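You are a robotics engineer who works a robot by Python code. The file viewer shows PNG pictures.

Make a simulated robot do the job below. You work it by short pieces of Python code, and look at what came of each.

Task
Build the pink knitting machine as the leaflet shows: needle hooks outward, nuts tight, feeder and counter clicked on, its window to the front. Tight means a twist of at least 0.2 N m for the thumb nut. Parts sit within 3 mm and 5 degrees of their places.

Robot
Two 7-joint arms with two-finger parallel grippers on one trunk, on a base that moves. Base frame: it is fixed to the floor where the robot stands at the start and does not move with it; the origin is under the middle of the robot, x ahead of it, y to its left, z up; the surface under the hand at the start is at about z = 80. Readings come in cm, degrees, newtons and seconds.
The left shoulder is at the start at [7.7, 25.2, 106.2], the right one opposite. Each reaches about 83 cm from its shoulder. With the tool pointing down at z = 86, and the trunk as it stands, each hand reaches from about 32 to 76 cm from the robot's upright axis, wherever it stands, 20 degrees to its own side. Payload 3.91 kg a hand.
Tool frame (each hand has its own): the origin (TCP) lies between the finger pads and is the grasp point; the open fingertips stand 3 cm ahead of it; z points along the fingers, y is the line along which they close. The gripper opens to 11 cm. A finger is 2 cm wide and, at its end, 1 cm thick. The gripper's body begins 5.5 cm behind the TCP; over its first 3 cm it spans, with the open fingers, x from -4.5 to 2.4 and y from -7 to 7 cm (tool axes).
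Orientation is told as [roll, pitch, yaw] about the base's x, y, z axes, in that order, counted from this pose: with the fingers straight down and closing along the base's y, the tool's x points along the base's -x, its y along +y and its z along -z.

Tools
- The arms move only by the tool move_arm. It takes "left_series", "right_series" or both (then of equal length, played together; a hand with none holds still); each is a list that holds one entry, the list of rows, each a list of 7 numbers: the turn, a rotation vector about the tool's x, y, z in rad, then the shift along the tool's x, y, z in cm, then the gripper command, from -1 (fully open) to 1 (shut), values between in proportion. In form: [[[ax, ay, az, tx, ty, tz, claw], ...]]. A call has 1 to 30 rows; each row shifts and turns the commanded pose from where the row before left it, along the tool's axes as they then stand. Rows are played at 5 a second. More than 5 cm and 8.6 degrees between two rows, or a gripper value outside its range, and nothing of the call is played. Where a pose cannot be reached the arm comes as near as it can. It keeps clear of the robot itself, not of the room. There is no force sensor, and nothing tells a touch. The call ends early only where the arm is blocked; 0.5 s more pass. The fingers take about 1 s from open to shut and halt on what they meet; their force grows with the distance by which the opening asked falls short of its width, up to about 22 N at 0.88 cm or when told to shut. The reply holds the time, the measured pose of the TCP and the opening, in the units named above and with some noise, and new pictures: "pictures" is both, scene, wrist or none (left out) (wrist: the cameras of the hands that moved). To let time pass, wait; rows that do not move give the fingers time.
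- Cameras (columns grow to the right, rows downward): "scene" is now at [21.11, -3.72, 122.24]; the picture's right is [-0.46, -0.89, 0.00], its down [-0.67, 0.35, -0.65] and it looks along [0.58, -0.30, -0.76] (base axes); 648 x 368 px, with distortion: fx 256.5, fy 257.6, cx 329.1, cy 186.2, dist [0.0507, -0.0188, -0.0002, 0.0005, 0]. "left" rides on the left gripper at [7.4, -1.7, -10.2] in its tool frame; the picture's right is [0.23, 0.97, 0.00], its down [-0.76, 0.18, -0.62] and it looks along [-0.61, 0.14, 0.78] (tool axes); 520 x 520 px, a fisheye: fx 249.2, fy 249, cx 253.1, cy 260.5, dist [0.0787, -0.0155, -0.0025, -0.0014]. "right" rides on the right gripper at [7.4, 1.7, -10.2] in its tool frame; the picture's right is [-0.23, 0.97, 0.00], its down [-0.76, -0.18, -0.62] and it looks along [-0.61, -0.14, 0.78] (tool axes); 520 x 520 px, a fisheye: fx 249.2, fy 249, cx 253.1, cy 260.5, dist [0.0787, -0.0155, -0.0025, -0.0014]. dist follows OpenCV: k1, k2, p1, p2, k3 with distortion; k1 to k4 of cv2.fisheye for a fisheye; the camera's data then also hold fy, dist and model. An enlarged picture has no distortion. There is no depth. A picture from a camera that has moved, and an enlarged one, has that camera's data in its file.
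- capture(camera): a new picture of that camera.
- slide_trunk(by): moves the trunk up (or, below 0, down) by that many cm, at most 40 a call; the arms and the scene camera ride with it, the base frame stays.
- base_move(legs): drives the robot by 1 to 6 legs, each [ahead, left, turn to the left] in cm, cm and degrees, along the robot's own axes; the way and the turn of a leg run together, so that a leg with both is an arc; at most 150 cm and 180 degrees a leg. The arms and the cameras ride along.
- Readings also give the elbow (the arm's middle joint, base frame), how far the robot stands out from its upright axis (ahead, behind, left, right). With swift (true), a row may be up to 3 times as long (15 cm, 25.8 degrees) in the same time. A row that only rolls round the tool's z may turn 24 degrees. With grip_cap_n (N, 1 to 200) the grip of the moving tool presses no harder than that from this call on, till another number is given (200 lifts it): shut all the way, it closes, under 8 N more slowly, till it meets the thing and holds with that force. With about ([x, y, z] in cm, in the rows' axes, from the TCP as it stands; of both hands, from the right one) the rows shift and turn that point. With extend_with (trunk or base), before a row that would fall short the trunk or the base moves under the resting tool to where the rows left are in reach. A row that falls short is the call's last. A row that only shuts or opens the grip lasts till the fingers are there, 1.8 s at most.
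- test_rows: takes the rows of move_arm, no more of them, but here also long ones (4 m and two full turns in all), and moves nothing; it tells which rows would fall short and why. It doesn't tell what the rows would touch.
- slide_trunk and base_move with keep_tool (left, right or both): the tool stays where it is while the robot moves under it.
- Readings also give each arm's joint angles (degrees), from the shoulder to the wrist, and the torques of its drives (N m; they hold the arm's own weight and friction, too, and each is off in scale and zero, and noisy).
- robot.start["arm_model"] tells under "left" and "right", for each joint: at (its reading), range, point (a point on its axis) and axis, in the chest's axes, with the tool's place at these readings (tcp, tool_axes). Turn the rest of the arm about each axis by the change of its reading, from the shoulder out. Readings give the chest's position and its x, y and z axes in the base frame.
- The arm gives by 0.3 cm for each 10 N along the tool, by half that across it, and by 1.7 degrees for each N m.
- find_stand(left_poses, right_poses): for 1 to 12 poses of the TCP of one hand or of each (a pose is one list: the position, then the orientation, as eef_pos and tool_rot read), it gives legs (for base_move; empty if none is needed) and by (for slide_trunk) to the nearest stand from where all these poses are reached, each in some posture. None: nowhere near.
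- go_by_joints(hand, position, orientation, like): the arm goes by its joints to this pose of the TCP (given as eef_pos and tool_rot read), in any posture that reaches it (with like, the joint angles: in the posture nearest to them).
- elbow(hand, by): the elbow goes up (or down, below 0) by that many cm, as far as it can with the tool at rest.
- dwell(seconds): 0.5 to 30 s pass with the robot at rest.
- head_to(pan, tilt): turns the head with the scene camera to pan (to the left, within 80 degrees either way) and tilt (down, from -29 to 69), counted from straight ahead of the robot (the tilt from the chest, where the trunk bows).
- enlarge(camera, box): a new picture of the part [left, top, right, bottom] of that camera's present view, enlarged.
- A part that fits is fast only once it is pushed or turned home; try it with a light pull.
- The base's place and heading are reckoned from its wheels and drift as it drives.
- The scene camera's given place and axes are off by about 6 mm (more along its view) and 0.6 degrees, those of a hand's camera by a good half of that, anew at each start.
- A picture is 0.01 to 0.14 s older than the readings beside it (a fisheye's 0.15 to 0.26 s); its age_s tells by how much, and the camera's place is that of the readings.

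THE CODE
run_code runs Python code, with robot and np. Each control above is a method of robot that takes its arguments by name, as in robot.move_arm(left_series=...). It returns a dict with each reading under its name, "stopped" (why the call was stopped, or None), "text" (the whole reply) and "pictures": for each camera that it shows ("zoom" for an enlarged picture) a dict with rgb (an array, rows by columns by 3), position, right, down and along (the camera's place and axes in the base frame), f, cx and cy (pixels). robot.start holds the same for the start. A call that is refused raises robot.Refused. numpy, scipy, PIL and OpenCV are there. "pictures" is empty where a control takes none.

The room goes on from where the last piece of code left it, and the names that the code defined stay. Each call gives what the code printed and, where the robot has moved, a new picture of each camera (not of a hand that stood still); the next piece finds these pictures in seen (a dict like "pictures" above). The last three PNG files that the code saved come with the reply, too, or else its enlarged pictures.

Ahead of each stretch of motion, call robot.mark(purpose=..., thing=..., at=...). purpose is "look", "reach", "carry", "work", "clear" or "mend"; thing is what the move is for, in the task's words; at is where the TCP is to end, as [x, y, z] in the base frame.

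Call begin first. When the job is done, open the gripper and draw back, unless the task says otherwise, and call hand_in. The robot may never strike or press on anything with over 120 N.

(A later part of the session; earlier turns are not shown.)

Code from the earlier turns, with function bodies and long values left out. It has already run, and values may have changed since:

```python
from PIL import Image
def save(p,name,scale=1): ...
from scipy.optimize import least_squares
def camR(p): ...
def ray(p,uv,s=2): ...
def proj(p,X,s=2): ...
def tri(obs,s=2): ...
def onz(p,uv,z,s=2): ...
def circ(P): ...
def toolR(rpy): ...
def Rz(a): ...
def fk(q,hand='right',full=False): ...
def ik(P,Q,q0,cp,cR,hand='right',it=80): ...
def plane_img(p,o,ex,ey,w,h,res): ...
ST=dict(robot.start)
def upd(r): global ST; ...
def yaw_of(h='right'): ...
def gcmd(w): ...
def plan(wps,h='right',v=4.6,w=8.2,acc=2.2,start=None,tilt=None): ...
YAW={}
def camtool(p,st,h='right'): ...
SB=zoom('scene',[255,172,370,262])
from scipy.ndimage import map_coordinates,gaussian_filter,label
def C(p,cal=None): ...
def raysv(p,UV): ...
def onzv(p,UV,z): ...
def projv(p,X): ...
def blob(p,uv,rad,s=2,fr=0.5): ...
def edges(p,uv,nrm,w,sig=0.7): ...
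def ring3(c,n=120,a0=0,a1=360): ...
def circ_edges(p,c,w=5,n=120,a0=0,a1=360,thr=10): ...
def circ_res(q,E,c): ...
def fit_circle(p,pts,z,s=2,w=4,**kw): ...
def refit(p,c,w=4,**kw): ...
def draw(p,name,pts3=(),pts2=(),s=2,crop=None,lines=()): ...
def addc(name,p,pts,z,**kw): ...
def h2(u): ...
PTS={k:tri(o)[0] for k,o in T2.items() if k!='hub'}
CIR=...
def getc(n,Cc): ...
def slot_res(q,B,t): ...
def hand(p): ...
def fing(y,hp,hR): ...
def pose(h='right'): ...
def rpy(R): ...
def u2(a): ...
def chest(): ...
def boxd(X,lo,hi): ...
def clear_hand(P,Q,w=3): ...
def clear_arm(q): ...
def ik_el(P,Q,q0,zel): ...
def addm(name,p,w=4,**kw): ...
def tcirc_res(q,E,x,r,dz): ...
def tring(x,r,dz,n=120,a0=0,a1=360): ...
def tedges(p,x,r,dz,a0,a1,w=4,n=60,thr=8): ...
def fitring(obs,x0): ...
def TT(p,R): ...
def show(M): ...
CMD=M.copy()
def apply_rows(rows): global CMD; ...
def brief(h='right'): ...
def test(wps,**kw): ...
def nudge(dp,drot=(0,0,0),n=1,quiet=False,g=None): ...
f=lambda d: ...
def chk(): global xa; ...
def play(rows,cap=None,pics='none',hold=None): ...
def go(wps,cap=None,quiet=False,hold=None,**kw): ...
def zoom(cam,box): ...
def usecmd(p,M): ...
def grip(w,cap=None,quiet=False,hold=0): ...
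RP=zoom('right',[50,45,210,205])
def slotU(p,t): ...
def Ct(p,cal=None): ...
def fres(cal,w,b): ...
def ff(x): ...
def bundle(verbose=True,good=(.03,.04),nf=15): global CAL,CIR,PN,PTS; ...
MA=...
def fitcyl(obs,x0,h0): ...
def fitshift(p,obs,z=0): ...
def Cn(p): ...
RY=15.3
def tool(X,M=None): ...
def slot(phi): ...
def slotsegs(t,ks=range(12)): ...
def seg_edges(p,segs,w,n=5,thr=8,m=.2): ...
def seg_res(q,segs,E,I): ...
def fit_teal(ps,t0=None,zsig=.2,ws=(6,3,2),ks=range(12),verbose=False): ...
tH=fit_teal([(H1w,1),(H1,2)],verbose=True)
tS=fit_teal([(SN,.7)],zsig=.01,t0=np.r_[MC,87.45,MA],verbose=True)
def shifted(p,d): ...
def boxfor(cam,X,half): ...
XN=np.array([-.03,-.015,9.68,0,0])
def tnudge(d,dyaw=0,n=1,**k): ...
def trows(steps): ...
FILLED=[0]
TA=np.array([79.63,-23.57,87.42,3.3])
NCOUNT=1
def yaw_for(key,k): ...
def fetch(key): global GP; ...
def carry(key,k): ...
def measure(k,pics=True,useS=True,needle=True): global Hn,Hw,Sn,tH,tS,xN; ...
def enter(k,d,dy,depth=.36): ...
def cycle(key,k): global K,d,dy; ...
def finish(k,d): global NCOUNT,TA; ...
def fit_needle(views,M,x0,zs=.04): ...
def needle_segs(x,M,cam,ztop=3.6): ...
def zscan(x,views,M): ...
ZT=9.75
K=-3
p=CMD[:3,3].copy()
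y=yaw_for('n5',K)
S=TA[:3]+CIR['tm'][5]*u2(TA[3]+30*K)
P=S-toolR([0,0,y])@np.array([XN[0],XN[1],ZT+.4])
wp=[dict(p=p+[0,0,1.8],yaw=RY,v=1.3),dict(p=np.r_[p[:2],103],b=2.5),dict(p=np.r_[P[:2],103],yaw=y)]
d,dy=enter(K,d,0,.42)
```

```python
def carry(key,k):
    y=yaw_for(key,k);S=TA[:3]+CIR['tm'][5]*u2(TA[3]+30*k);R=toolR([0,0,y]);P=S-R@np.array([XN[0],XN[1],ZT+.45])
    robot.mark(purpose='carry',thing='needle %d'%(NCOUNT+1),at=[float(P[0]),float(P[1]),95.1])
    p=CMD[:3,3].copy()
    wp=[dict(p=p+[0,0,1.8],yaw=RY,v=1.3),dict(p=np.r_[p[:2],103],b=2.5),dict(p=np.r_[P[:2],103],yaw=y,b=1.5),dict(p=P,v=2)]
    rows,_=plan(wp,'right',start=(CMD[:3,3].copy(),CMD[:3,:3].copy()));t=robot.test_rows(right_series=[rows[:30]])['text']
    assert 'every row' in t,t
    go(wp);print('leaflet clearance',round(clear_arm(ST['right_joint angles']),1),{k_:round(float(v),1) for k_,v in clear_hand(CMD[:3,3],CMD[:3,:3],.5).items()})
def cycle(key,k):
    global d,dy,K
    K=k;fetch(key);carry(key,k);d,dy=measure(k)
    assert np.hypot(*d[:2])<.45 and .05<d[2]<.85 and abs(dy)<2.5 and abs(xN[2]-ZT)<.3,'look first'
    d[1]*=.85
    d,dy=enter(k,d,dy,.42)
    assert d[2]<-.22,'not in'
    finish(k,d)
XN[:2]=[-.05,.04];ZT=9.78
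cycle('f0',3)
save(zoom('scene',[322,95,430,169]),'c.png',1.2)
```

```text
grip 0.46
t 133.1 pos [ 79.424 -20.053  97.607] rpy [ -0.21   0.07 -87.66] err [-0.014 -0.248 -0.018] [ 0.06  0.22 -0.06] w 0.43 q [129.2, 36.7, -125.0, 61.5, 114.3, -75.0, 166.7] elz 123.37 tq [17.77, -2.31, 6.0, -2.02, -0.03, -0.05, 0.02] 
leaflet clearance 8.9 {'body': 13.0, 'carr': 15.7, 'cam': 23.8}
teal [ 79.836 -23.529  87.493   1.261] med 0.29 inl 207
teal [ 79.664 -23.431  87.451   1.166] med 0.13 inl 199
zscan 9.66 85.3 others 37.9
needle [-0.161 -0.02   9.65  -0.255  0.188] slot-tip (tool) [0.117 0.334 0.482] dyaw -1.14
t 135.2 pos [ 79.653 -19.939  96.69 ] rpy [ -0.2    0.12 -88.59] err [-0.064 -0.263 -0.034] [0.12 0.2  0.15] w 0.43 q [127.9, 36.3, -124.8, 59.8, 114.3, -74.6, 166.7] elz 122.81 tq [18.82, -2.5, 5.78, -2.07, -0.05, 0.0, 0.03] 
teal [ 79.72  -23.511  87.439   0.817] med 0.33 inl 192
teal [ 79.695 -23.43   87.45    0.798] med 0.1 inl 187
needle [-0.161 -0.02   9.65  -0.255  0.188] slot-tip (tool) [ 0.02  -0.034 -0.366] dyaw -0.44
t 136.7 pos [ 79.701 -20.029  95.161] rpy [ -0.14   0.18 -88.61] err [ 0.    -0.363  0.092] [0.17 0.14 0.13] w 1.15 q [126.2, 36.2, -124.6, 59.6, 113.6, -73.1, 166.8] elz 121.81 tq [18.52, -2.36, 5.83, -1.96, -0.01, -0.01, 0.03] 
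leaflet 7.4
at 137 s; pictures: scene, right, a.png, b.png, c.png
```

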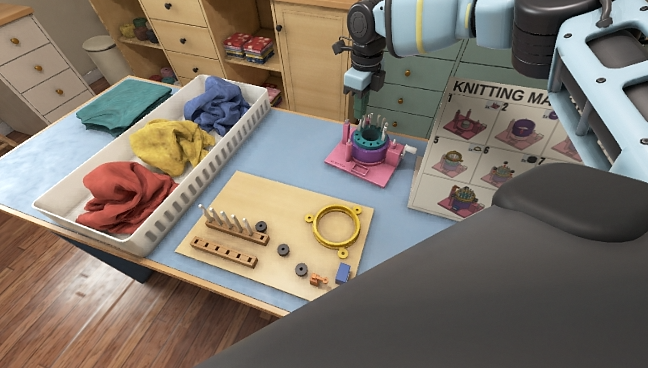

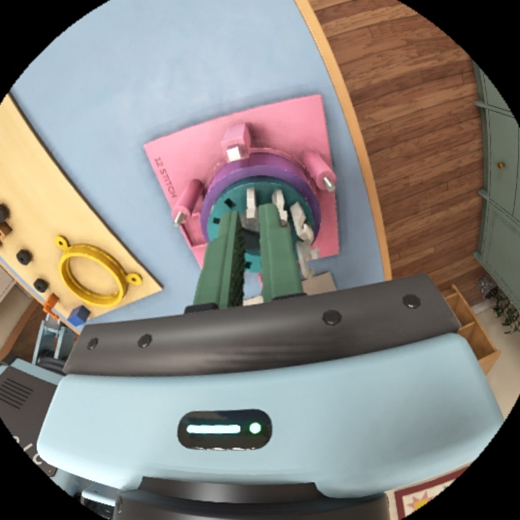

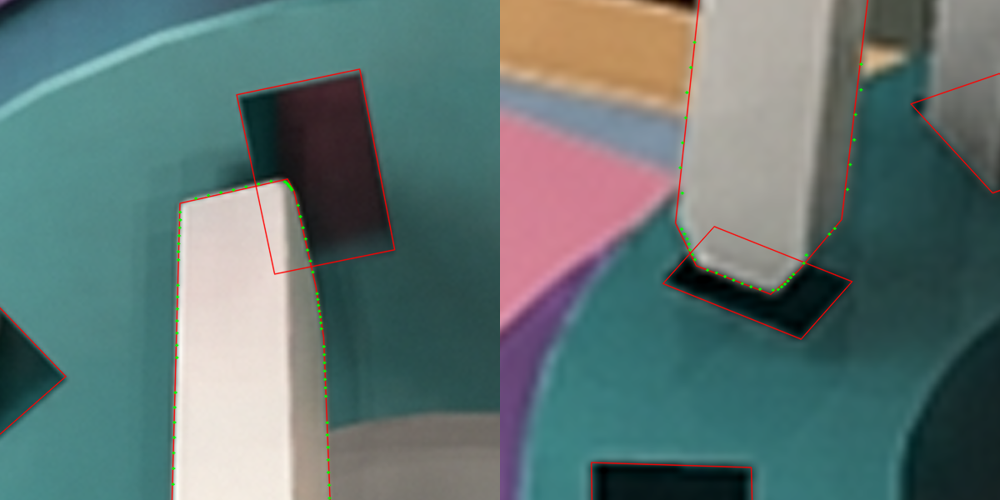

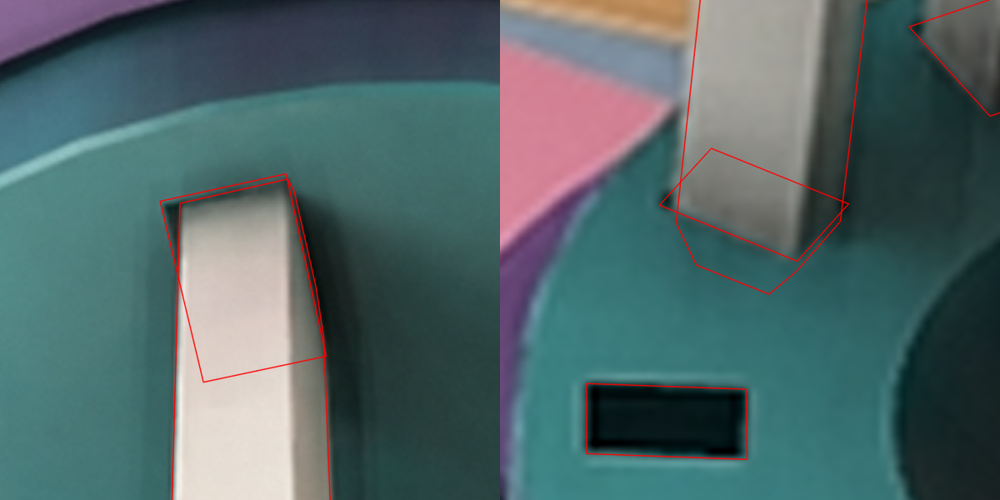

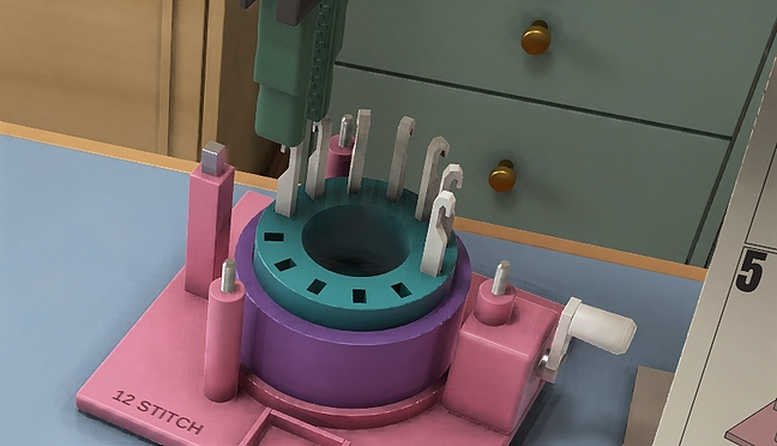

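```python
def finish(k,d):
    global NCOUNT,TA
    z=tH[2]+max(ZT,xN[2])-2.2
    c=CMD[:3,3]+CMD[:3,:3]@np.array([d[0]*.5,d[1]*.5,.4])
    da=float(np.clip(MA-tH[3],-2.2,2.2));da=da if abs(da)>.7 else 0
    c2=c+u2(tH[3]+30*k+90)*(np.radians(da)*CIR['tm'][5]+.03*np.sign(da))
    go([dict(p=c,yaw=YAW['right'],v=.6),dict(p=np.r_[c2[:2],z],yaw=YAW['right']+da,v=.8)],hold=0,quiet=True)
    robot.mark(purpose='clear',thing='needle %d'%(NCOUNT+1),at=[float(v) for v in CMD[:3,3]+[0,0,3.5]])
    grip(1.1,quiet=True);FILLED.append(k%12);NCOUNT+=1;TA=tH.copy();brief();print('leaflet',round(clear_arm(ST['right_joint angles']),1))
    p=zoom('scene',[322,95,430,169]);save(p,'c.png',1.2)
    ks=[j for j in range(12) if j not in FILLED]
    if ks: TA[3]=fit_teal([(p,.7)],t0=np.r_[79.68,-23.43,87.45,tH[3]+da],zsig=.01,ks=ks,verbose=True)[3]
XN[:2]=[-.12,0.0];ZT=9.72
cycle('f1',4)
```

```text
grip 0.43
t 145.6 pos [ 77.724 -20.586  97.608] rpy [ -0.01   0.02 -59.42] err [-0.042 -0.349 -0.001] [ 0.01  0.02 -0.24] w 0.43 q [127.8, 39.3, -120.4, 67.3, 109.2, -75.9, 143.5] elz 123.14 tq [17.87, -2.9, 6.52, -1.73, 0.0, -0.02, 0.01] 
leaflet clearance 9.1 {'body': 12.5, 'carr': 15.4, 'cam': 24.4}
teal [ 79.824 -23.307  87.548   1.033] med 0.27 inl 208
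teal [ 79.714 -23.426  87.45    0.612] med 0.1 inl 169
zscan 9.72 70.2 others 50.8
needle [-0.226 -0.015  9.729 -0.255  0.26 ] slot-tip (tool) [0.228 0.195 0.332] dyaw 0.22
t 147.7 pos [ 77.809 -20.376  96.922] rpy [  0.06  -0.03 -58.96] err [ 0.018 -0.421  0.064] [ 0.01 -0.06  0.01] w 0.43 q [126.6, 38.6, -120.1, 65.8, 109.1, -75.6, 142.5] elz 122.44 tq [18.08, -1.84, 6.51, -1.58, 0.0, 0.07, 0.02] 
teal [ 79.747 -23.393  87.483   0.362] med 0.28 inl 188
teal [ 79.735 -23.403  87.452   0.182] med 0.12 inl 170
needle [-0.226 -0.015  9.729 -0.255  0.26 ] slot-tip (tool) [-0.034 -0.038 -0.355] dyaw -0.67
t 149.2 pos [ 77.665 -20.411  94.964] rpy [  0.25  -0.01 -56.88] err [ 0.029 -0.345 -0.048] [ 0.12 -0.22 -0.11] w 1.12 q [126.3, 38.5, -121.8, 66.7, 109.3, -73.1, 140.9] elz 121.92 tq [17.77, -1.89, 6.5, -1.74, 0.0, -0.05, 0.02] 
leaflet 7.8
teal [ 79.688 -23.411  87.45    0.749] med 0.14 inl 175
at 149 s; pictures: scene, right, a.png, b.png, c.png
```

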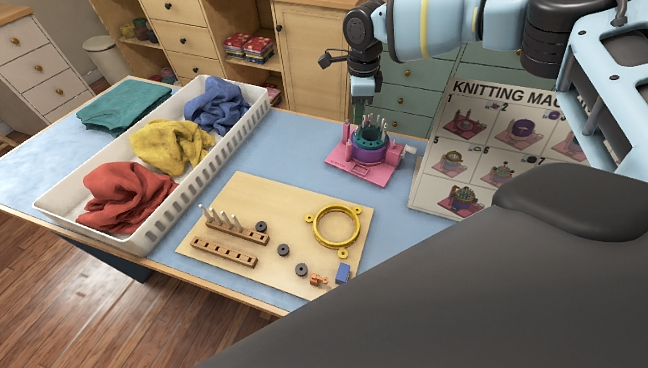

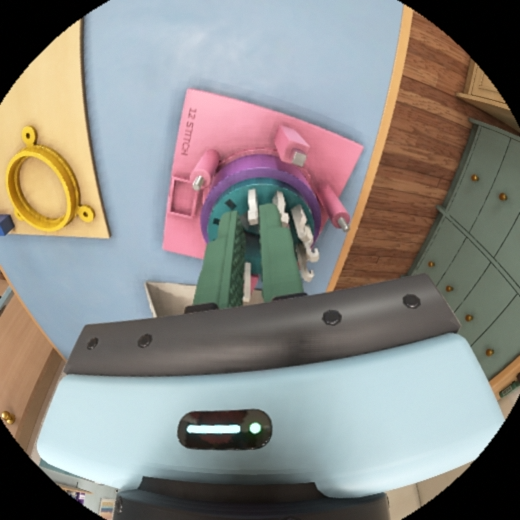

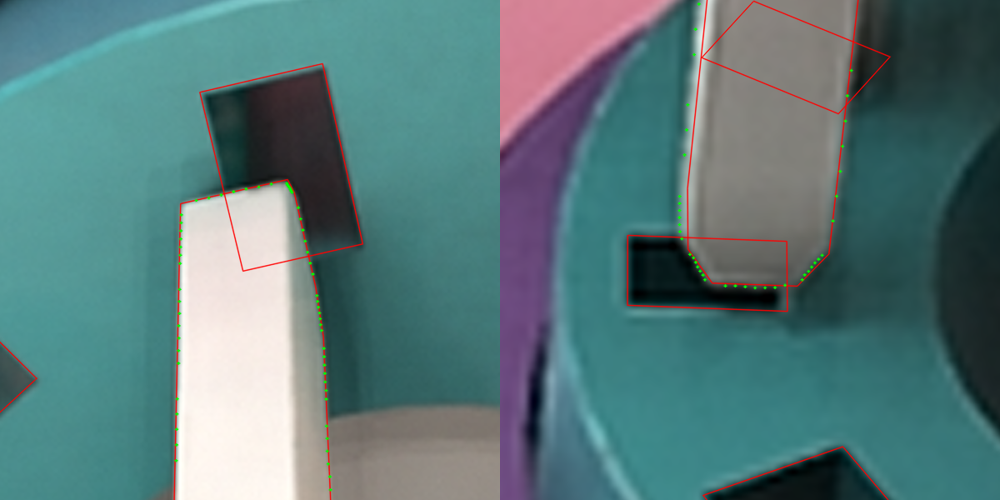

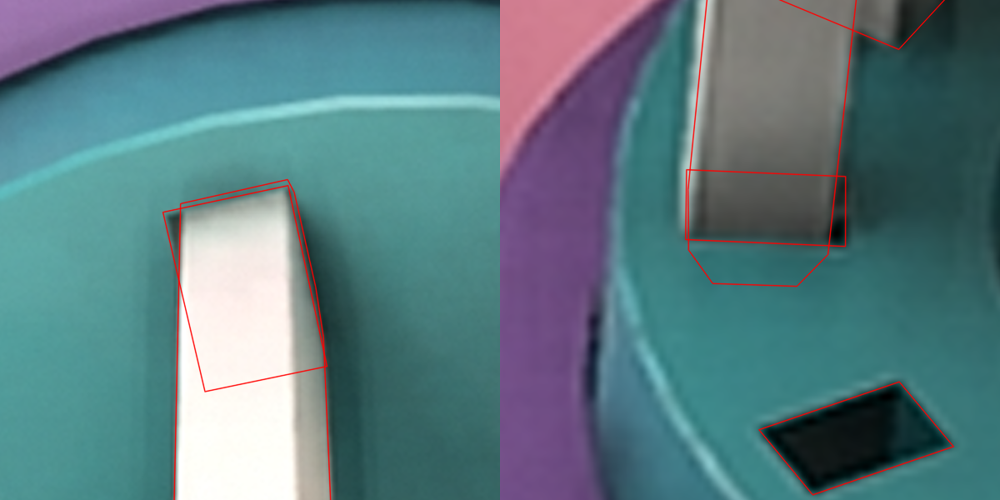

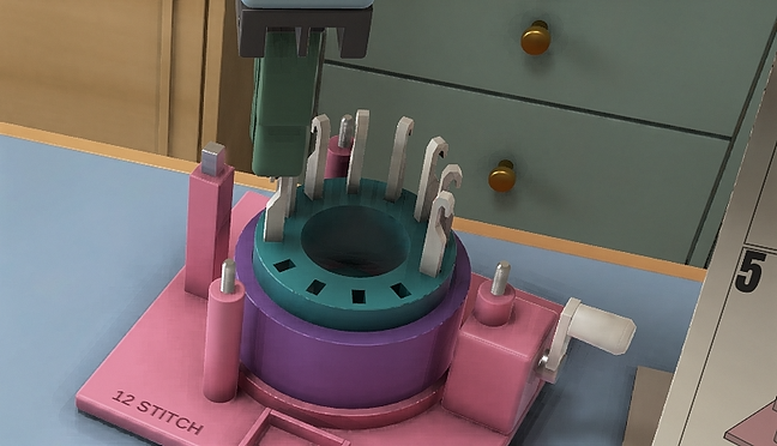

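```python
def slot_edges(p,segs,w):
    E,I=seg_edges(p,segs,w,n=7,m=.15);q=C(p)
    if not len(E):return E,I
    A=projv(q,np.array([s[0] for s in segs]))[I];B=projv(q,np.array([s[1] for s in segs]))[I];t=B-A;t/=np.linalg.norm(t,axis=1)[:,None];n=np.c_[-t[:,1],t[:,0]]
    g=lambda U:np.stack([map_coordinates(p['rgb'][...,i].astype(float),U.T[::-1],order=1) for i in range(3)],1)
    a,b=g(E+2*n),g(E-2*n);sw=a[:,1]<b[:,1];hi=np.where(sw[:,None],b,a);lo=np.where(sw[:,None],a,b)
    k=(hi[:,1]-hi[:,0]>20)&(lo[:,1]<.8*hi[:,1])
    return E[k],I[k]
def fit_teal(ps,t0=None,zsig=.2,ws=(6,3,2),ks=range(12),verbose=False):
    t=np.array(t0 if t0 is not None else np.r_[CIR['tm'][:3],CIR['tm'][6]]);z0=t[2];a0=t[3];ro_,ri_=CIR['tm'][3:5]
    for w in ws:
        ob=[(C(p),slot_edges(p,slotsegs(t,ks),w*wf),circ_edges(p,np.r_[t[:3],ro_],w*wf,90),circ_edges(p,np.r_[t[:3],ri_],w*wf,60)) for p,wf in ps]
        def f(t):
            sg=slotsegs(t,ks);R=[[(t[2]-z0)/zsig*.5,(t[3]-a0)*.2]]
            for q,(E,I),Eo,Ei in ob:
                if len(E):R.append(seg_res(q,sg,E,I)*1.3)
                if len(Eo):R.append(circ_res(q,Eo,np.r_[t[:3],ro_]))
                if len(Ei):R.append(circ_res(q,Ei,np.r_[t[:3],ri_]))
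            return np.concatenate(R)
        s=least_squares(f,t,loss='cauchy',f_scale=.6);t=s.x
    if verbose:print('teal',t,'med',round(np.median(abs(s.fun)),2),'inl',(abs(s.fun)<.7).sum(),'slot pts',[len(o[1][0]) for o in ob])
    return t
def measure(k,pics=True,useS=True,needle=True):
    global tH,tS,Hn,Hw,Sn,xN
    ks=[j for j in range(12) if j not in FILLED]
    Hn=zoom('right',[205,140,295,230]);Hw=zoom('right',boxfor('right',CIR['tm'][:3],(78,78)))
    Sn=zoom('scene',[322,107,430,169])
    tS=fit_teal([(Sn,.7)],t0=np.r_[79.69,-23.42,87.45,TA[3] if needle else tS[3]],zsig=.01,ks=ks,verbose=True)
    tH=fit_teal([(Hw,1.5),(Hn,2)],t0=np.r_[TA[:3] if needle else tH[:3],tS[3]],ws=(8,4,2),ks=ks,verbose=True)
    V=[(Hn,np.zeros(3),10)]+([(Sn,tH[:3]-tS[:3],3.5)] if useS else [])
    if needle: xN,ob,s=fit_needle(V,CMD,np.r_[XN[:2],ZT,0,0])
    a=tH[3]+30*k;sl=tool(tH[:3]+CIR['tm'][5]*u2(a));d=sl-xN[:3]
    dy=(a-YAW['right']+90)%180-90
    print('needle',xN,'slot-tip (tool)',d,'dyaw',round(dy,2))
    ims=[]
    for i,((p,dd,_),sc_,hw) in enumerate(zip(V,(4,10),(300,300))):
        q=shifted(p,dd);sg=needle_segs(xN,CMD,q['position']);c=projv(q,CMD[:3,:3]@xN[:3]+CMD[:3,3])[0]*sc_
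        tt=tH if p['cam']=='right' else tS
        draw(p,'t.png',s=sc_,lines=[np.array(s_)-dd for s_ in sg]+[np.array(s_) for s_ in slotsegs(tt)],pts2=[ob[i][2]] if needle else [],crop=tuple(max(0,int(v)) for v in(c[0]-hw,c[1]-hw,c[0]+hw,c[1]+hw)))
        ims.append(np.array(Image.open('t.png').resize((420,420))))
    import os;os.remove('t.png');Image.fromarray(np.hstack(ims)).save(pics if isinstance(pics,str) else 'a.png')
    return d,dy
def finish(k,d):
    global NCOUNT,TA
    z=tH[2]+max(ZT,xN[2])-2.2
    c=CMD[:3,3]+CMD[:3,:3]@np.array([d[0]*.5,d[1]*.5,.4])
    da=float(np.clip(MA-tS[3],-2.4,2.4));da=da if abs(da)>.7 else 0
    c2=c+u2(tH[3]+30*k+90)*(np.radians(da)*CIR['tm'][5]+.09*np.sign(da))
    go([dict(p=c,yaw=YAW['right'],v=.6),dict(p=np.r_[c2[:2],z],yaw=YAW['right']+da,v=.8)],hold=0,quiet=True)
    robot.mark(purpose='clear',thing='needle %d'%(NCOUNT+1),at=[float(v) for v in CMD[:3,3]+[0,0,3.5]])
    grip(1.1,quiet=True);FILLED.append(k%12);NCOUNT+=1;TA=tH.copy();brief();print('leaflet',round(clear_arm(ST['right_joint angles']),1))
    p=zoom('scene',[322,95,430,169]);save(p,'c.png',1.2)
    ks=[j for j in range(12) if j not in FILLED]
    if ks: TA[3]=fit_teal([(p,.7)],t0=np.r_[79.68,-23.43,87.45,tH[3]+da],zsig=.01,ks=ks,verbose=True)[3]
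XN[:2]=[-.2,-.01]
cycle('f2',5)
```

```text
grip 0.45
t 157.0 pos [ 76.618 -21.844  97.529] rpy [  0.12   0.05 -29.31] err [ 0.263 -0.363 -0.124] [ 0.13 -0.01 -0.06] w 0.45 q [127.0, 42.2, -118.2, 73.0, 106.0, -76.1, 117.1] elz 122.84 tq [16.82, -2.41, 6.96, -1.56, -0.04, 0.06, 0.02] 
leaflet clearance 9.0 {'body': 9.8, 'carr': 14.2, 'cam': 23.3}
teal [ 79.697 -23.412  87.451   0.817] med 0.11 inl 193 slot pts [109]
teal [ 79.567 -23.383  87.509   0.987] med 0.3 inl 241 slot pts [85, 85]
zscan 9.78 78.5 others 45.7
needle [-0.167  0.089  9.767 -0.311 -0.351] slot-tip (tool) [ 0.129 -0.193  0.377] dyaw 0.24
t 159.1 pos [ 76.329 -21.788  96.891] rpy [  0.16  -0.04 -28.83] err [ 0.167 -0.227  0.035] [ 0.12 -0.12  0.18] w 0.45 q [126.3, 42.3, -118.2, 73.6, 105.5, -75.3, 117.3] elz 123.13 tq [17.35, -2.74, 7.08, -1.13, 0.06, 0.0, 0.03] 
teal [ 79.685 -23.401  87.449   0.864] med 0.11 inl 173 slot pts [89]
teal [ 79.608 -23.411  87.447   0.69 ] med 0.33 inl 193 slot pts [73, 62]
needle [-0.167  0.089  9.767 -0.311 -0.351] slot-tip (tool) [-0.05  -0.016 -0.358] dyaw -0.3
t 160.6 pos [ 76.069 -22.139  95.024] rpy [ -0.14  -0.07 -26.91] err [ 0.009 -0.345  0.009] [-0.16  0.   -0.3 ] w 1.12 q [124.4, 42.4, -118.1, 73.9, 104.6, -74.0, 115.7] elz 122.14 tq [16.78, -2.81, 7.19, -1.56, 0.05, -0.08, -0.02] 
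leaflet 7.6
teal [ 79.663 -23.425  87.449   3.973] med 0.14 inl 168 slot pts [84]
at 161 s; pictures: scene, right, a.png, b.png, c.png
```

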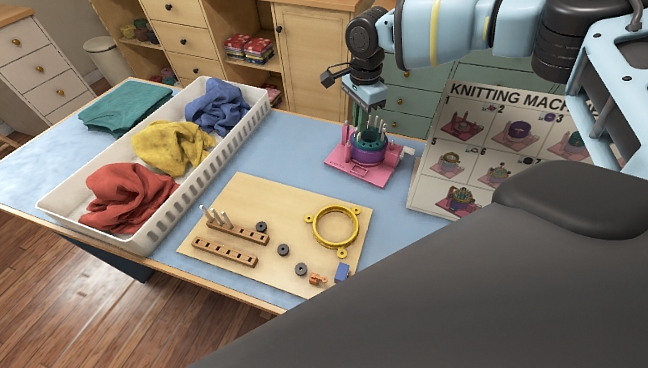

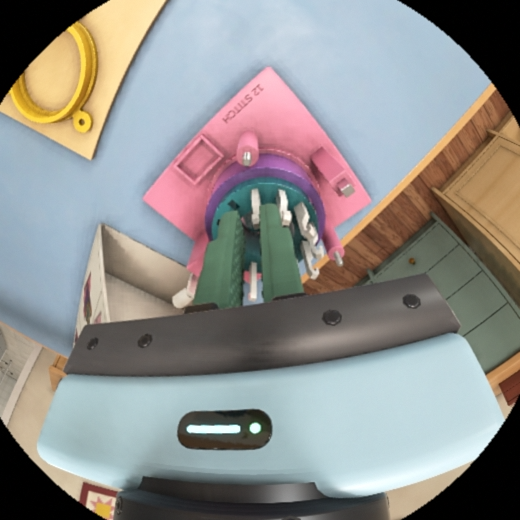

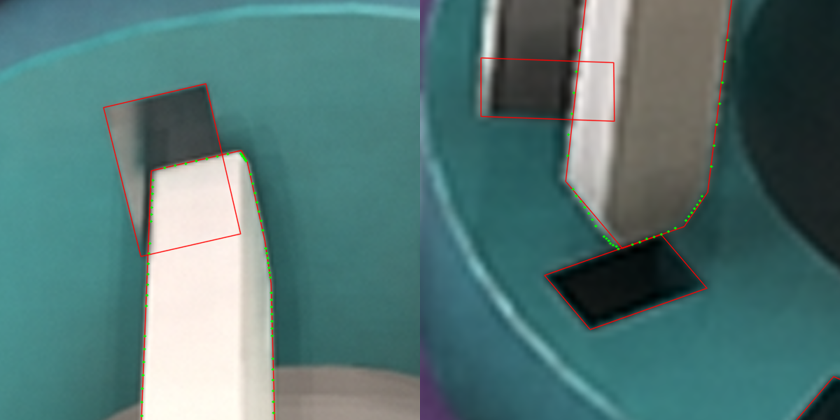

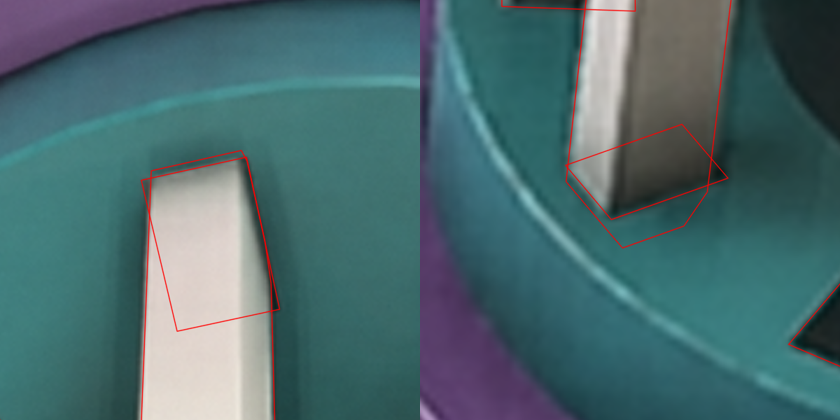

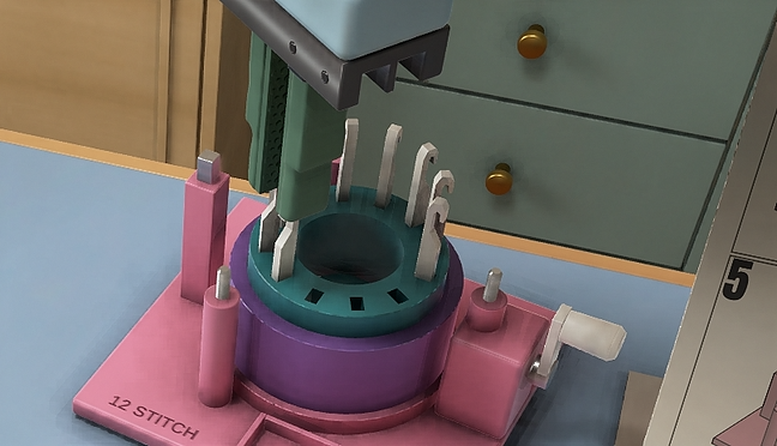

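```python
S=TA[:3]+CIR['tm'][5]*u2(TA[3]+240)
cl=[min(clear_hand(np.r_[S[:2],z],toolR([0,0,64]),1).values()) for z in(95,97,100,103)];print(cl)
assert min(cl)>2
XN[:2]=[-.18,.04]
cycle('f3',8)
```

```text
[np.float64(5.614593162991792), np.float64(5.614593162991792), np.float64(5.614593162991792), np.float64(6.079468015766508)]
grip 0.45
t 168.5 pos [ 78.158 -26.912  97.728] rpy [ 0.13  0.06 63.99] err [ 0.214 -0.002  0.11 ] [0.   0.15 0.02] w 0.43 q [124.7, 53.4, -111.3, 82.8, 98.9, -79.9, 24.8] elz 121.81 tq [15.9, -2.47, 7.73, -0.6, 0.01, -0.11, 0.05] 
leaflet clearance 6.4 {'body': 5.5, 'carr': 8.3, 'cam': 9.5}
teal [ 79.641 -23.434  87.449   4.105] med 0.12 inl 164 slot pts [78]
teal [ 79.453 -23.357  87.269   3.98 ] med 0.32 inl 210 slot pts [73, 63]
zscan 9.96 87.8 others 60.2
needle [-0.228  0.108  9.979  0.307 -0.199] slot-tip (tool) [0.067 0.095 0.369] dyaw 0.01
t 170.6 pos [ 77.841 -26.794  96.947] rpy [-0.02 -0.05 63.9 ] err [-0.002  0.14   0.119] [ 0.03 -0.04 -0.08] w 0.43 q [123.8, 53.1, -111.3, 83.1, 98.4, -79.0, 25.6] elz 121.17 tq [15.52, -3.0, 7.62, -0.44, 0.1, 0.03, 0.01] 
teal [ 79.653 -23.392  87.451   2.871] med 0.17 inl 159 slot pts [63]
teal [ 79.658 -23.476  87.346   2.777] med 0.36 inl 188 slot pts [64, 59]
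needle [-0.228  0.108  9.979  0.307 -0.199] slot-tip (tool) [ 0.017 -0.145 -0.497] dyaw -1.2
t 172.3 pos [ 77.968 -26.864  95.18 ] rpy [-0.07 -0.14 63.89] err [0.064 0.109 0.056] [ 0.09 -0.12 -0.09] w 1.15 q [121.9, 53.1, -111.3, 82.7, 97.6, -77.2, 25.4] elz 120.41 tq [15.43, -1.82, 7.52, -0.68, 0.0, -0.03, 0.02] 
leaflet 4.7
teal [ 79.671 -23.376  87.45    3.188] med 0.11 inl 134 slot pts [53]
at 172 s; pictures: scene, right, a.png, b.png, c.png
```

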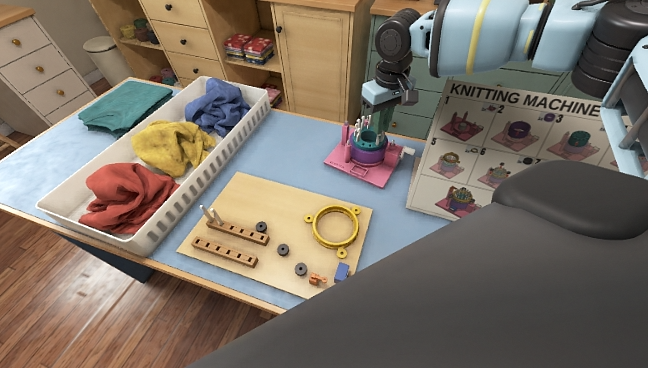

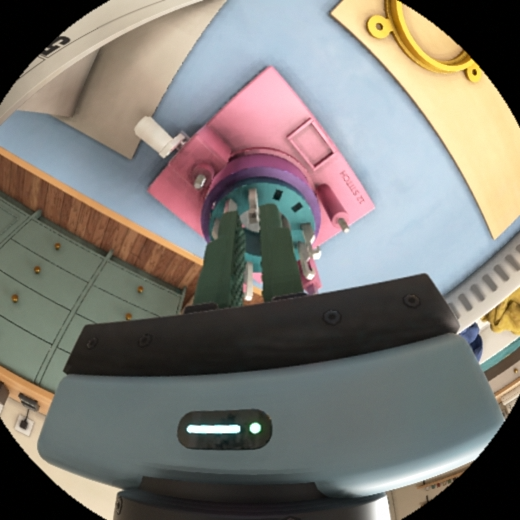

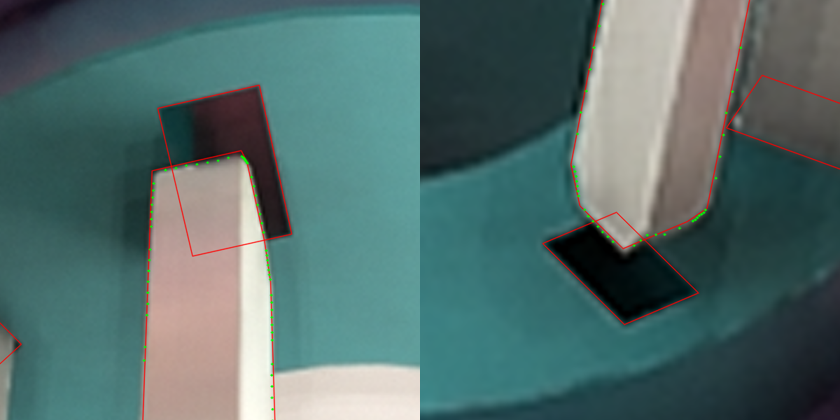

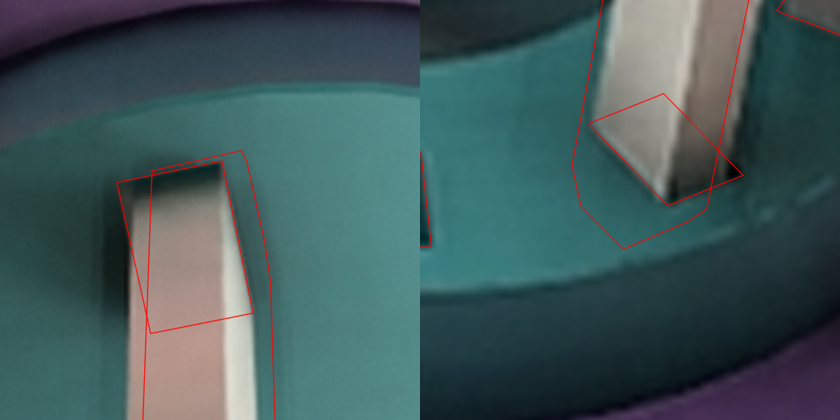

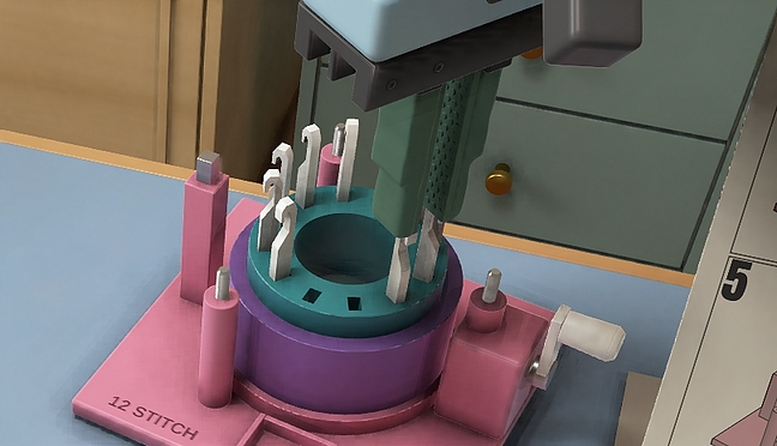

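```python
TA[:3]=[79.62,-23.42,87.4];ZT=9.8
cycle('f4',6)
```

```text
grip 0.45
t 180.0 pos [ 76.038 -23.773  97.889] rpy [-0.07  0.17  3.36] err [ 0.284 -0.098  0.239] [-0.08  0.17  0.18] w 0.43 q [123.8, 47.4, -111.2, 79.3, 100.3, -79.4, 87.7] elz 121.92 tq [16.87, -1.75, 7.51, -0.78, 0.03, -0.03, 0.02] 
leaflet clearance 8.2 {'body': 8.2, 'carr': 12.7, 'cam': 19.8}
teal [ 79.686 -23.398  87.45    3.113] med 0.15 inl 118 slot pts [48]
teal [ 79.564 -23.349  87.383   2.862] med 0.36 inl 167 slot pts [37, 41]
zscan 9.94 87.7 others 50.8
needle [-0.255  0.1    9.925 -0.178 -0.437] slot-tip (tool) [0.126 0.035 0.341] dyaw -0.33
t 182.1 pos [ 75.854 -23.754  97.034] rpy [-0.21  0.02  2.79] err [ 0.227 -0.102  0.145] [-0.21  0.01 -0.07] w 0.43 q [123.0, 47.1, -111.2, 79.4, 99.9, -78.7, 88.6] elz 121.83 tq [16.42, -2.44, 7.51, -0.54, 0.09, 0.02, 0.05] 
teal [ 79.669 -23.384  87.448   2.801] med 0.18 inl 104 slot pts [32]
teal [ 79.587 -23.435  87.289   2.947] med 0.47 inl 116 slot pts [28, 28]
needle [-0.255  0.1    9.925 -0.178 -0.437] slot-tip (tool) [-0.018 -0.086 -0.326] dyaw 0.08
t 183.7 pos [ 75.832 -23.73   95.282] rpy [-0.03  0.14  2.88] err [ 0.194 -0.035  0.267] [-0.03  0.14  0.02] w 1.13 q [120.9, 47.1, -111.2, 79.1, 99.0, -76.8, 88.6] elz 120.85 tq [16.6, -1.43, 7.36, -0.77, 0.0, -0.03, 0.02] 
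leaflet 6.6
teal [ 79.666 -23.412  87.448   3.04 ] med 0.18 inl 101 slot pts [28]
at 184 s; pictures: scene, right, a.png, b.png, c.png
```

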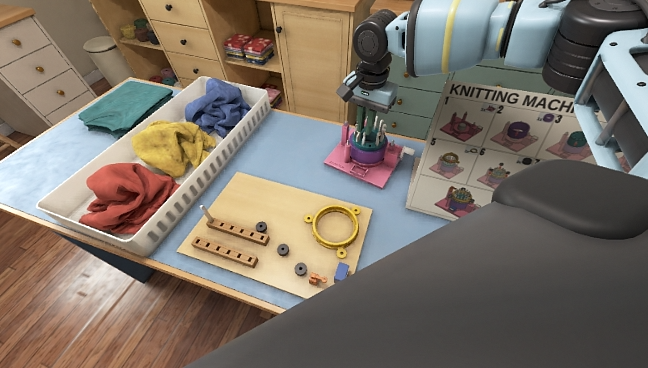

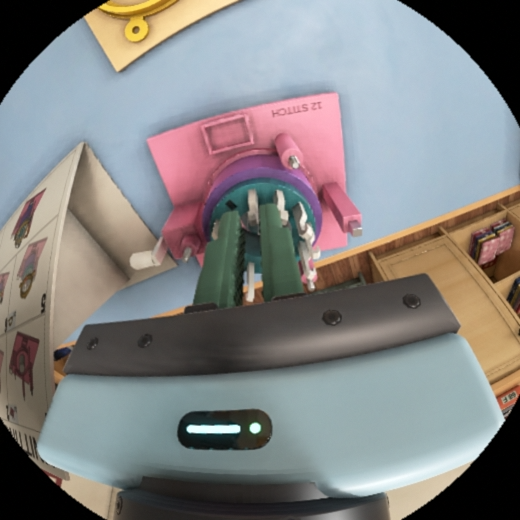

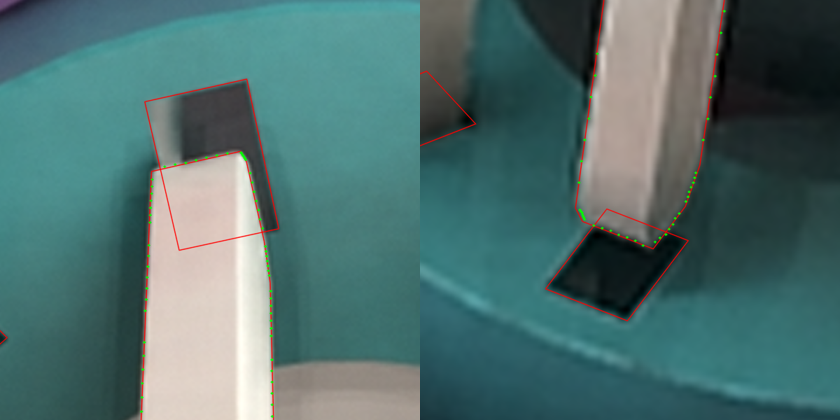

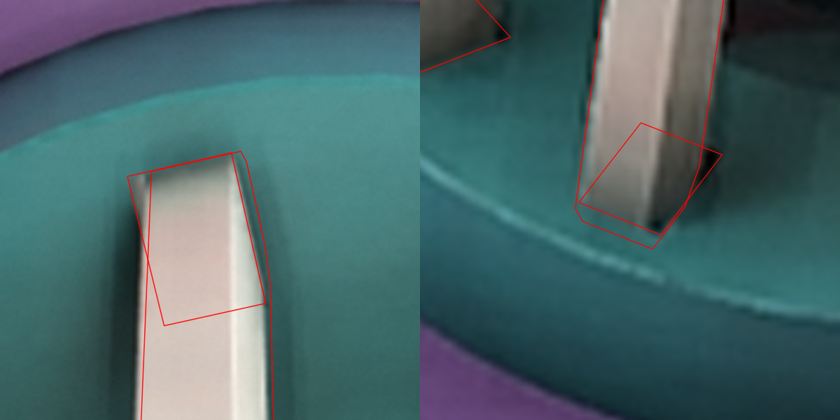

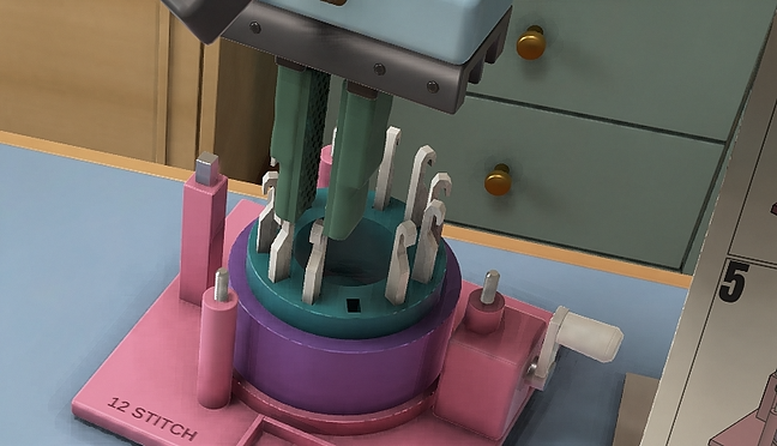

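```python
TA[:3]=[79.58,-23.40,87.35];ZT=9.88;XN[:2]=[-.25,.09]
K=7;fetch('f5');carry('f5',K);d,dy=measure(K)
```

```text
grip 0.42
t 192.2 pos [ 76.6   -25.774  97.798] rpy [-0.09  0.11 32.83] err [ 0.276 -0.149  0.118] [-0.13  0.04 -0.21] w 0.45 q [123.9, 51.3, -109.3, 83.3, 98.3, -80.8, 58.8] elz 121.76 tq [15.28, -3.08, 7.61, -0.95, -0.01, 0.05, 0.03] 
leaflet clearance 7.5 {'body': 7.0, 'carr': 10.7, 'cam': 15.2}
teal [ 79.66  -23.407  87.451   3.685] med 0.2 inl 98 slot pts [17]
teal [ 79.554 -23.456  87.346   3.362] med 0.47 inl 107 slot pts [10, 10]
zscan 9.86 93.5 others 76.8
needle [-0.286  0.095  9.853  0.164 -0.273] slot-tip (tool) [ 0.088 -0.058  0.481] dyaw 0.32
at 192 s; pictures: scene, right, a.png
```

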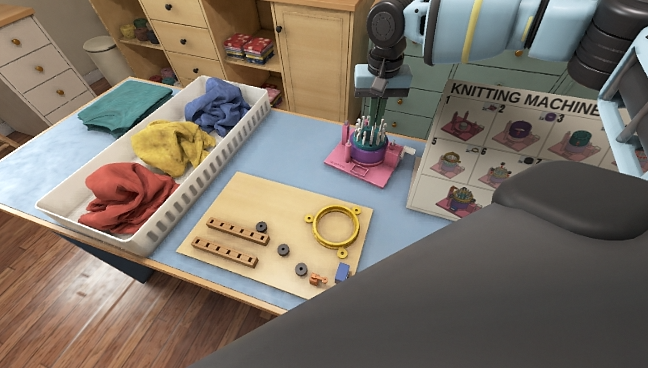

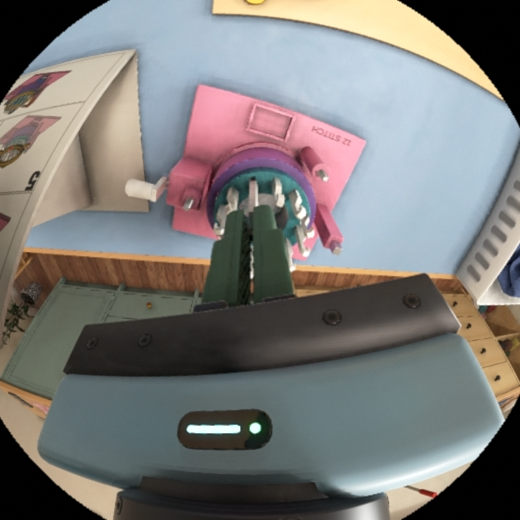

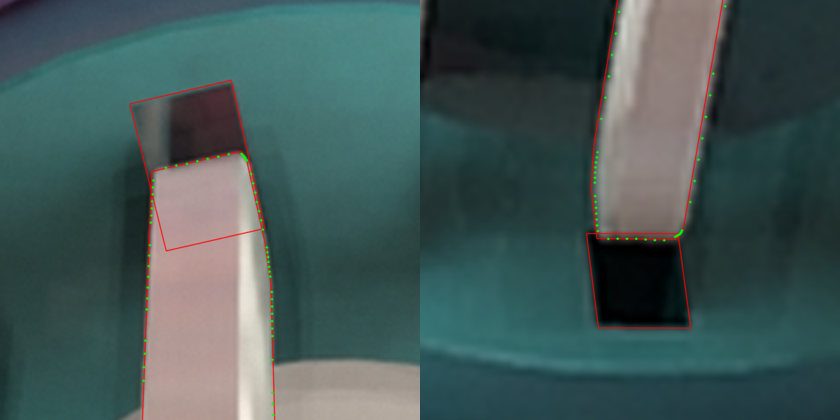

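```python
d[1]*=.85
d,dy=enter(K,d,dy,.45)
```

```text
t 194.3 pos [ 76.564 -25.795  96.871] rpy [-0.03 -0.07 33.4 ] err [ 0.288 -0.08   0.122] [ 0.02 -0.08  0.04] w 0.45 q [122.8, 51.4, -109.3, 83.5, 97.7, -79.8, 58.5] elz 121.0 tq [15.62, -1.61, 7.65, -0.56, 0.0, -0.04, 0.02] 
teal [ 79.635 -23.411  87.454   4.511] med 0.28 inl 78 slot pts [7]
teal [ 79.591 -23.479  87.359   3.633] med 0.35 inl 79 slot pts [1, 0]
needle [-0.286  0.095  9.853  0.164 -0.273] slot-tip (tool) [-0.018 -0.068 -0.463] dyaw 0.27
at 194 s; pictures: scene, right, b.png
```

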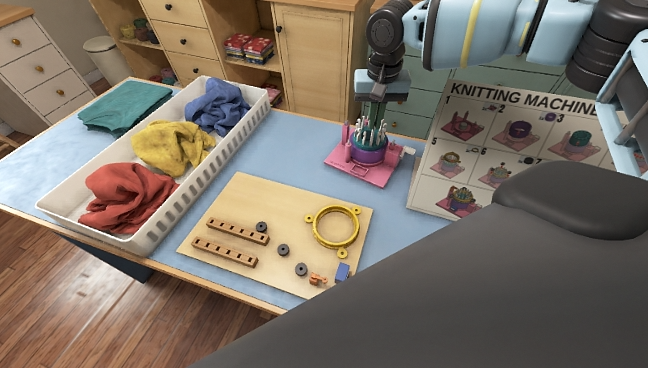

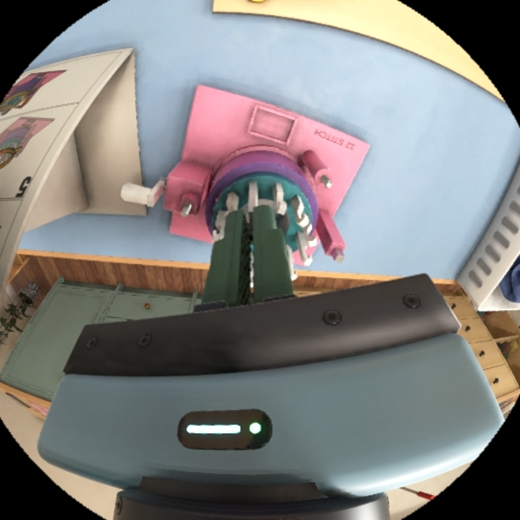

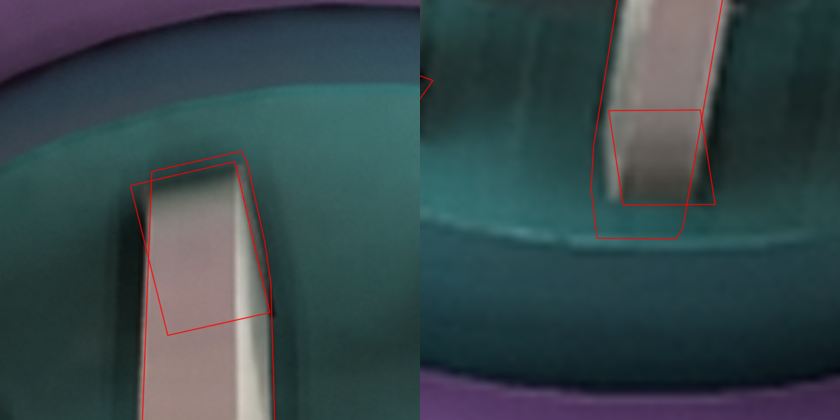

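```python
tS[3]=MA;finish(K,d)
EA=np.array([PTS[k] for k in('earA','earB','earC')]);YC=EA.mean(0);print(YC,np.linalg.norm(EA-YC,axis=1),np.degrees(np.arctan2(*(EA-YC)[:,[1,0]].T)))
def cn_fit(p,pts,z,w=3,**k):
    q=Cn(p);cc,r,_=circ(onzv(q,h2(pts),z));return np.r_[cc,z,r]
for z in(82.3,82.6,82.9):
    print(z,cn_fit(RP,[(313,560),(460,374),(700,483),(847,740),(700,957),(450,842)],z),cn_fit(SB,[(651,440),(840,271),(1034,440),(840,603)],z))
    print('   in',cn_fit(RP,[(342,560),(480,413),(700,515),(828,760),(700,940),(470,830)],z),cn_fit(SB,[(672,440),(840,284),(1015,440),(840,586)],z))
print('flange in',cn_fit(RP,[(412,590),(540,439),(700,900),(500,820)],81.44),cn_fit(RP,[(431,600),(560,456),(700,897),(520,818)],80.96))
```

```text
t 195.9 pos [ 76.48  -25.782  94.997] rpy [-0.07  0.27 33.34] err [ 0.178 -0.044 -0.042] [-0.2   0.18 -0.02] w 1.13 q [120.8, 51.3, -109.4, 83.1, 97.0, -78.1, 58.4] elz 120.15 tq [15.45, -1.65, 7.5, -0.82, 0.05, -0.08, 0.0] 
leaflet 5.6
[ 53.85  -29.3    81.442] [6.778 6.787 6.781] [ -14.812 -134.826  105.112]
82.3 [ 54.017 -29.459  82.3     5.315] [ 54.005 -29.215  82.3     5.287]
   in [ 53.973 -29.408  82.3     4.811] [ 54.034 -29.229  82.3     4.776]
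82.6 [ 53.892 -29.328  82.6     5.24 ] [ 53.856 -29.307  82.6     5.257]
   in [ 53.848 -29.278  82.6     4.743] [ 53.885 -29.321  82.6     4.749]
82.9 [ 53.767 -29.198  82.9     5.165] [ 53.708 -29.399  82.9     5.226]
   in [ 53.723 -29.149  82.9     4.675] [ 53.737 -29.413  82.9     4.721]
flange in [ 53.911 -29.493  81.44    4.344] [ 53.97  -29.408  80.96    4.279]
at 196 s; pictures: scene, right, c.png
```

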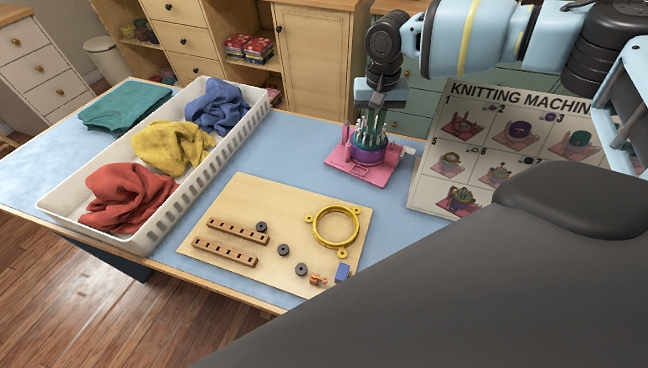

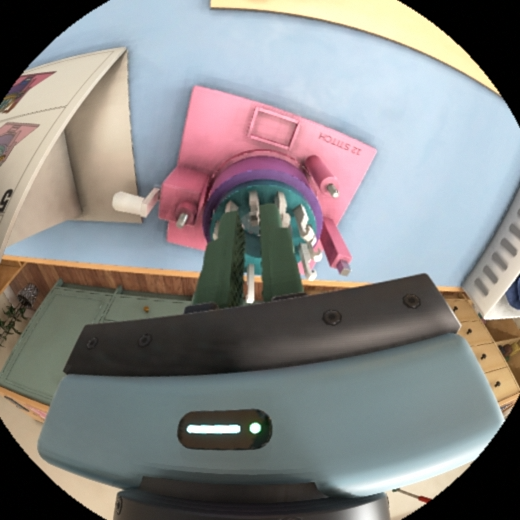

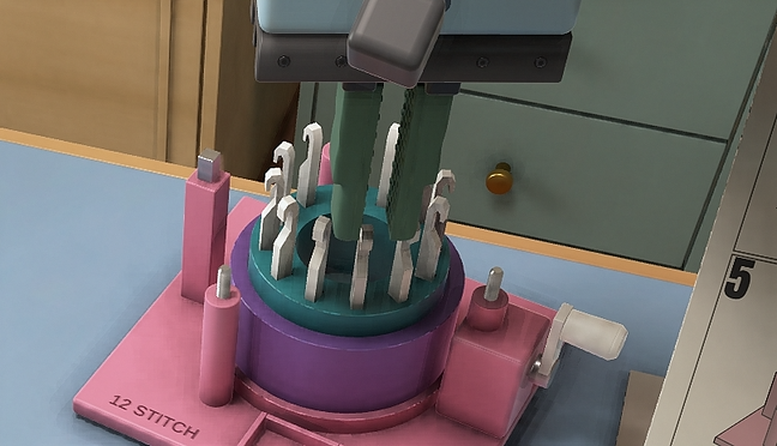

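```python
CIR['yel']=np.array([53.85,-29.30,82.62,5.25,4.75]);YA=-14.84
robot.mark(purpose='reach',thing='yellow ring',at=[53.85,-29.3,84.7])
p=CMD[:3,3].copy()
wp=[dict(p=np.r_[p[:2],98],yaw=YAW['right'],b=2,v=3),dict(p=np.r_[66,-28,96],yaw=8,g=6,b=4),dict(p=np.r_[YC[:2],92],yaw=YA,g=11,b=2.5),dict(p=np.r_[YC[:2],86.6],v=2)]
test(wp);go(wp)
YV=zoom('right',[150,90,360,300]);SP=zoom('scene',[322,95,430,169]);save(SP,'b.png',2)
c1,E1=refit(YV,getc('yel_o',CIR),7);c2,E2=refit(YV,getc('yel_i',CIR),7);print(c1,c2,len(E1),len(E2))
draw(YV,'a.png',pts2=[E1,E2],pts3=[EA])
```

```text
10 every row is in reach
t 198.6 pos [ 53.94  -29.45   86.772] rpy [  0.04  -0.03 -14.98] err [ 0.09  -0.151  0.172] [ 0.03 -0.04 -0.14] w 10.99 q [114.3, 41.9, -115.0, 115.9, 80.7, -68.2, 151.9] elz 117.55 tq [13.87, -0.28, 7.13, 0.72, -0.01, -0.01, 0.02] 
[ 53.712 -29.247  82.62    5.156] [ 53.734 -29.264  82.62    4.684] 104 104
at 199 s; pictures: scene, right, b.png, a.png
```

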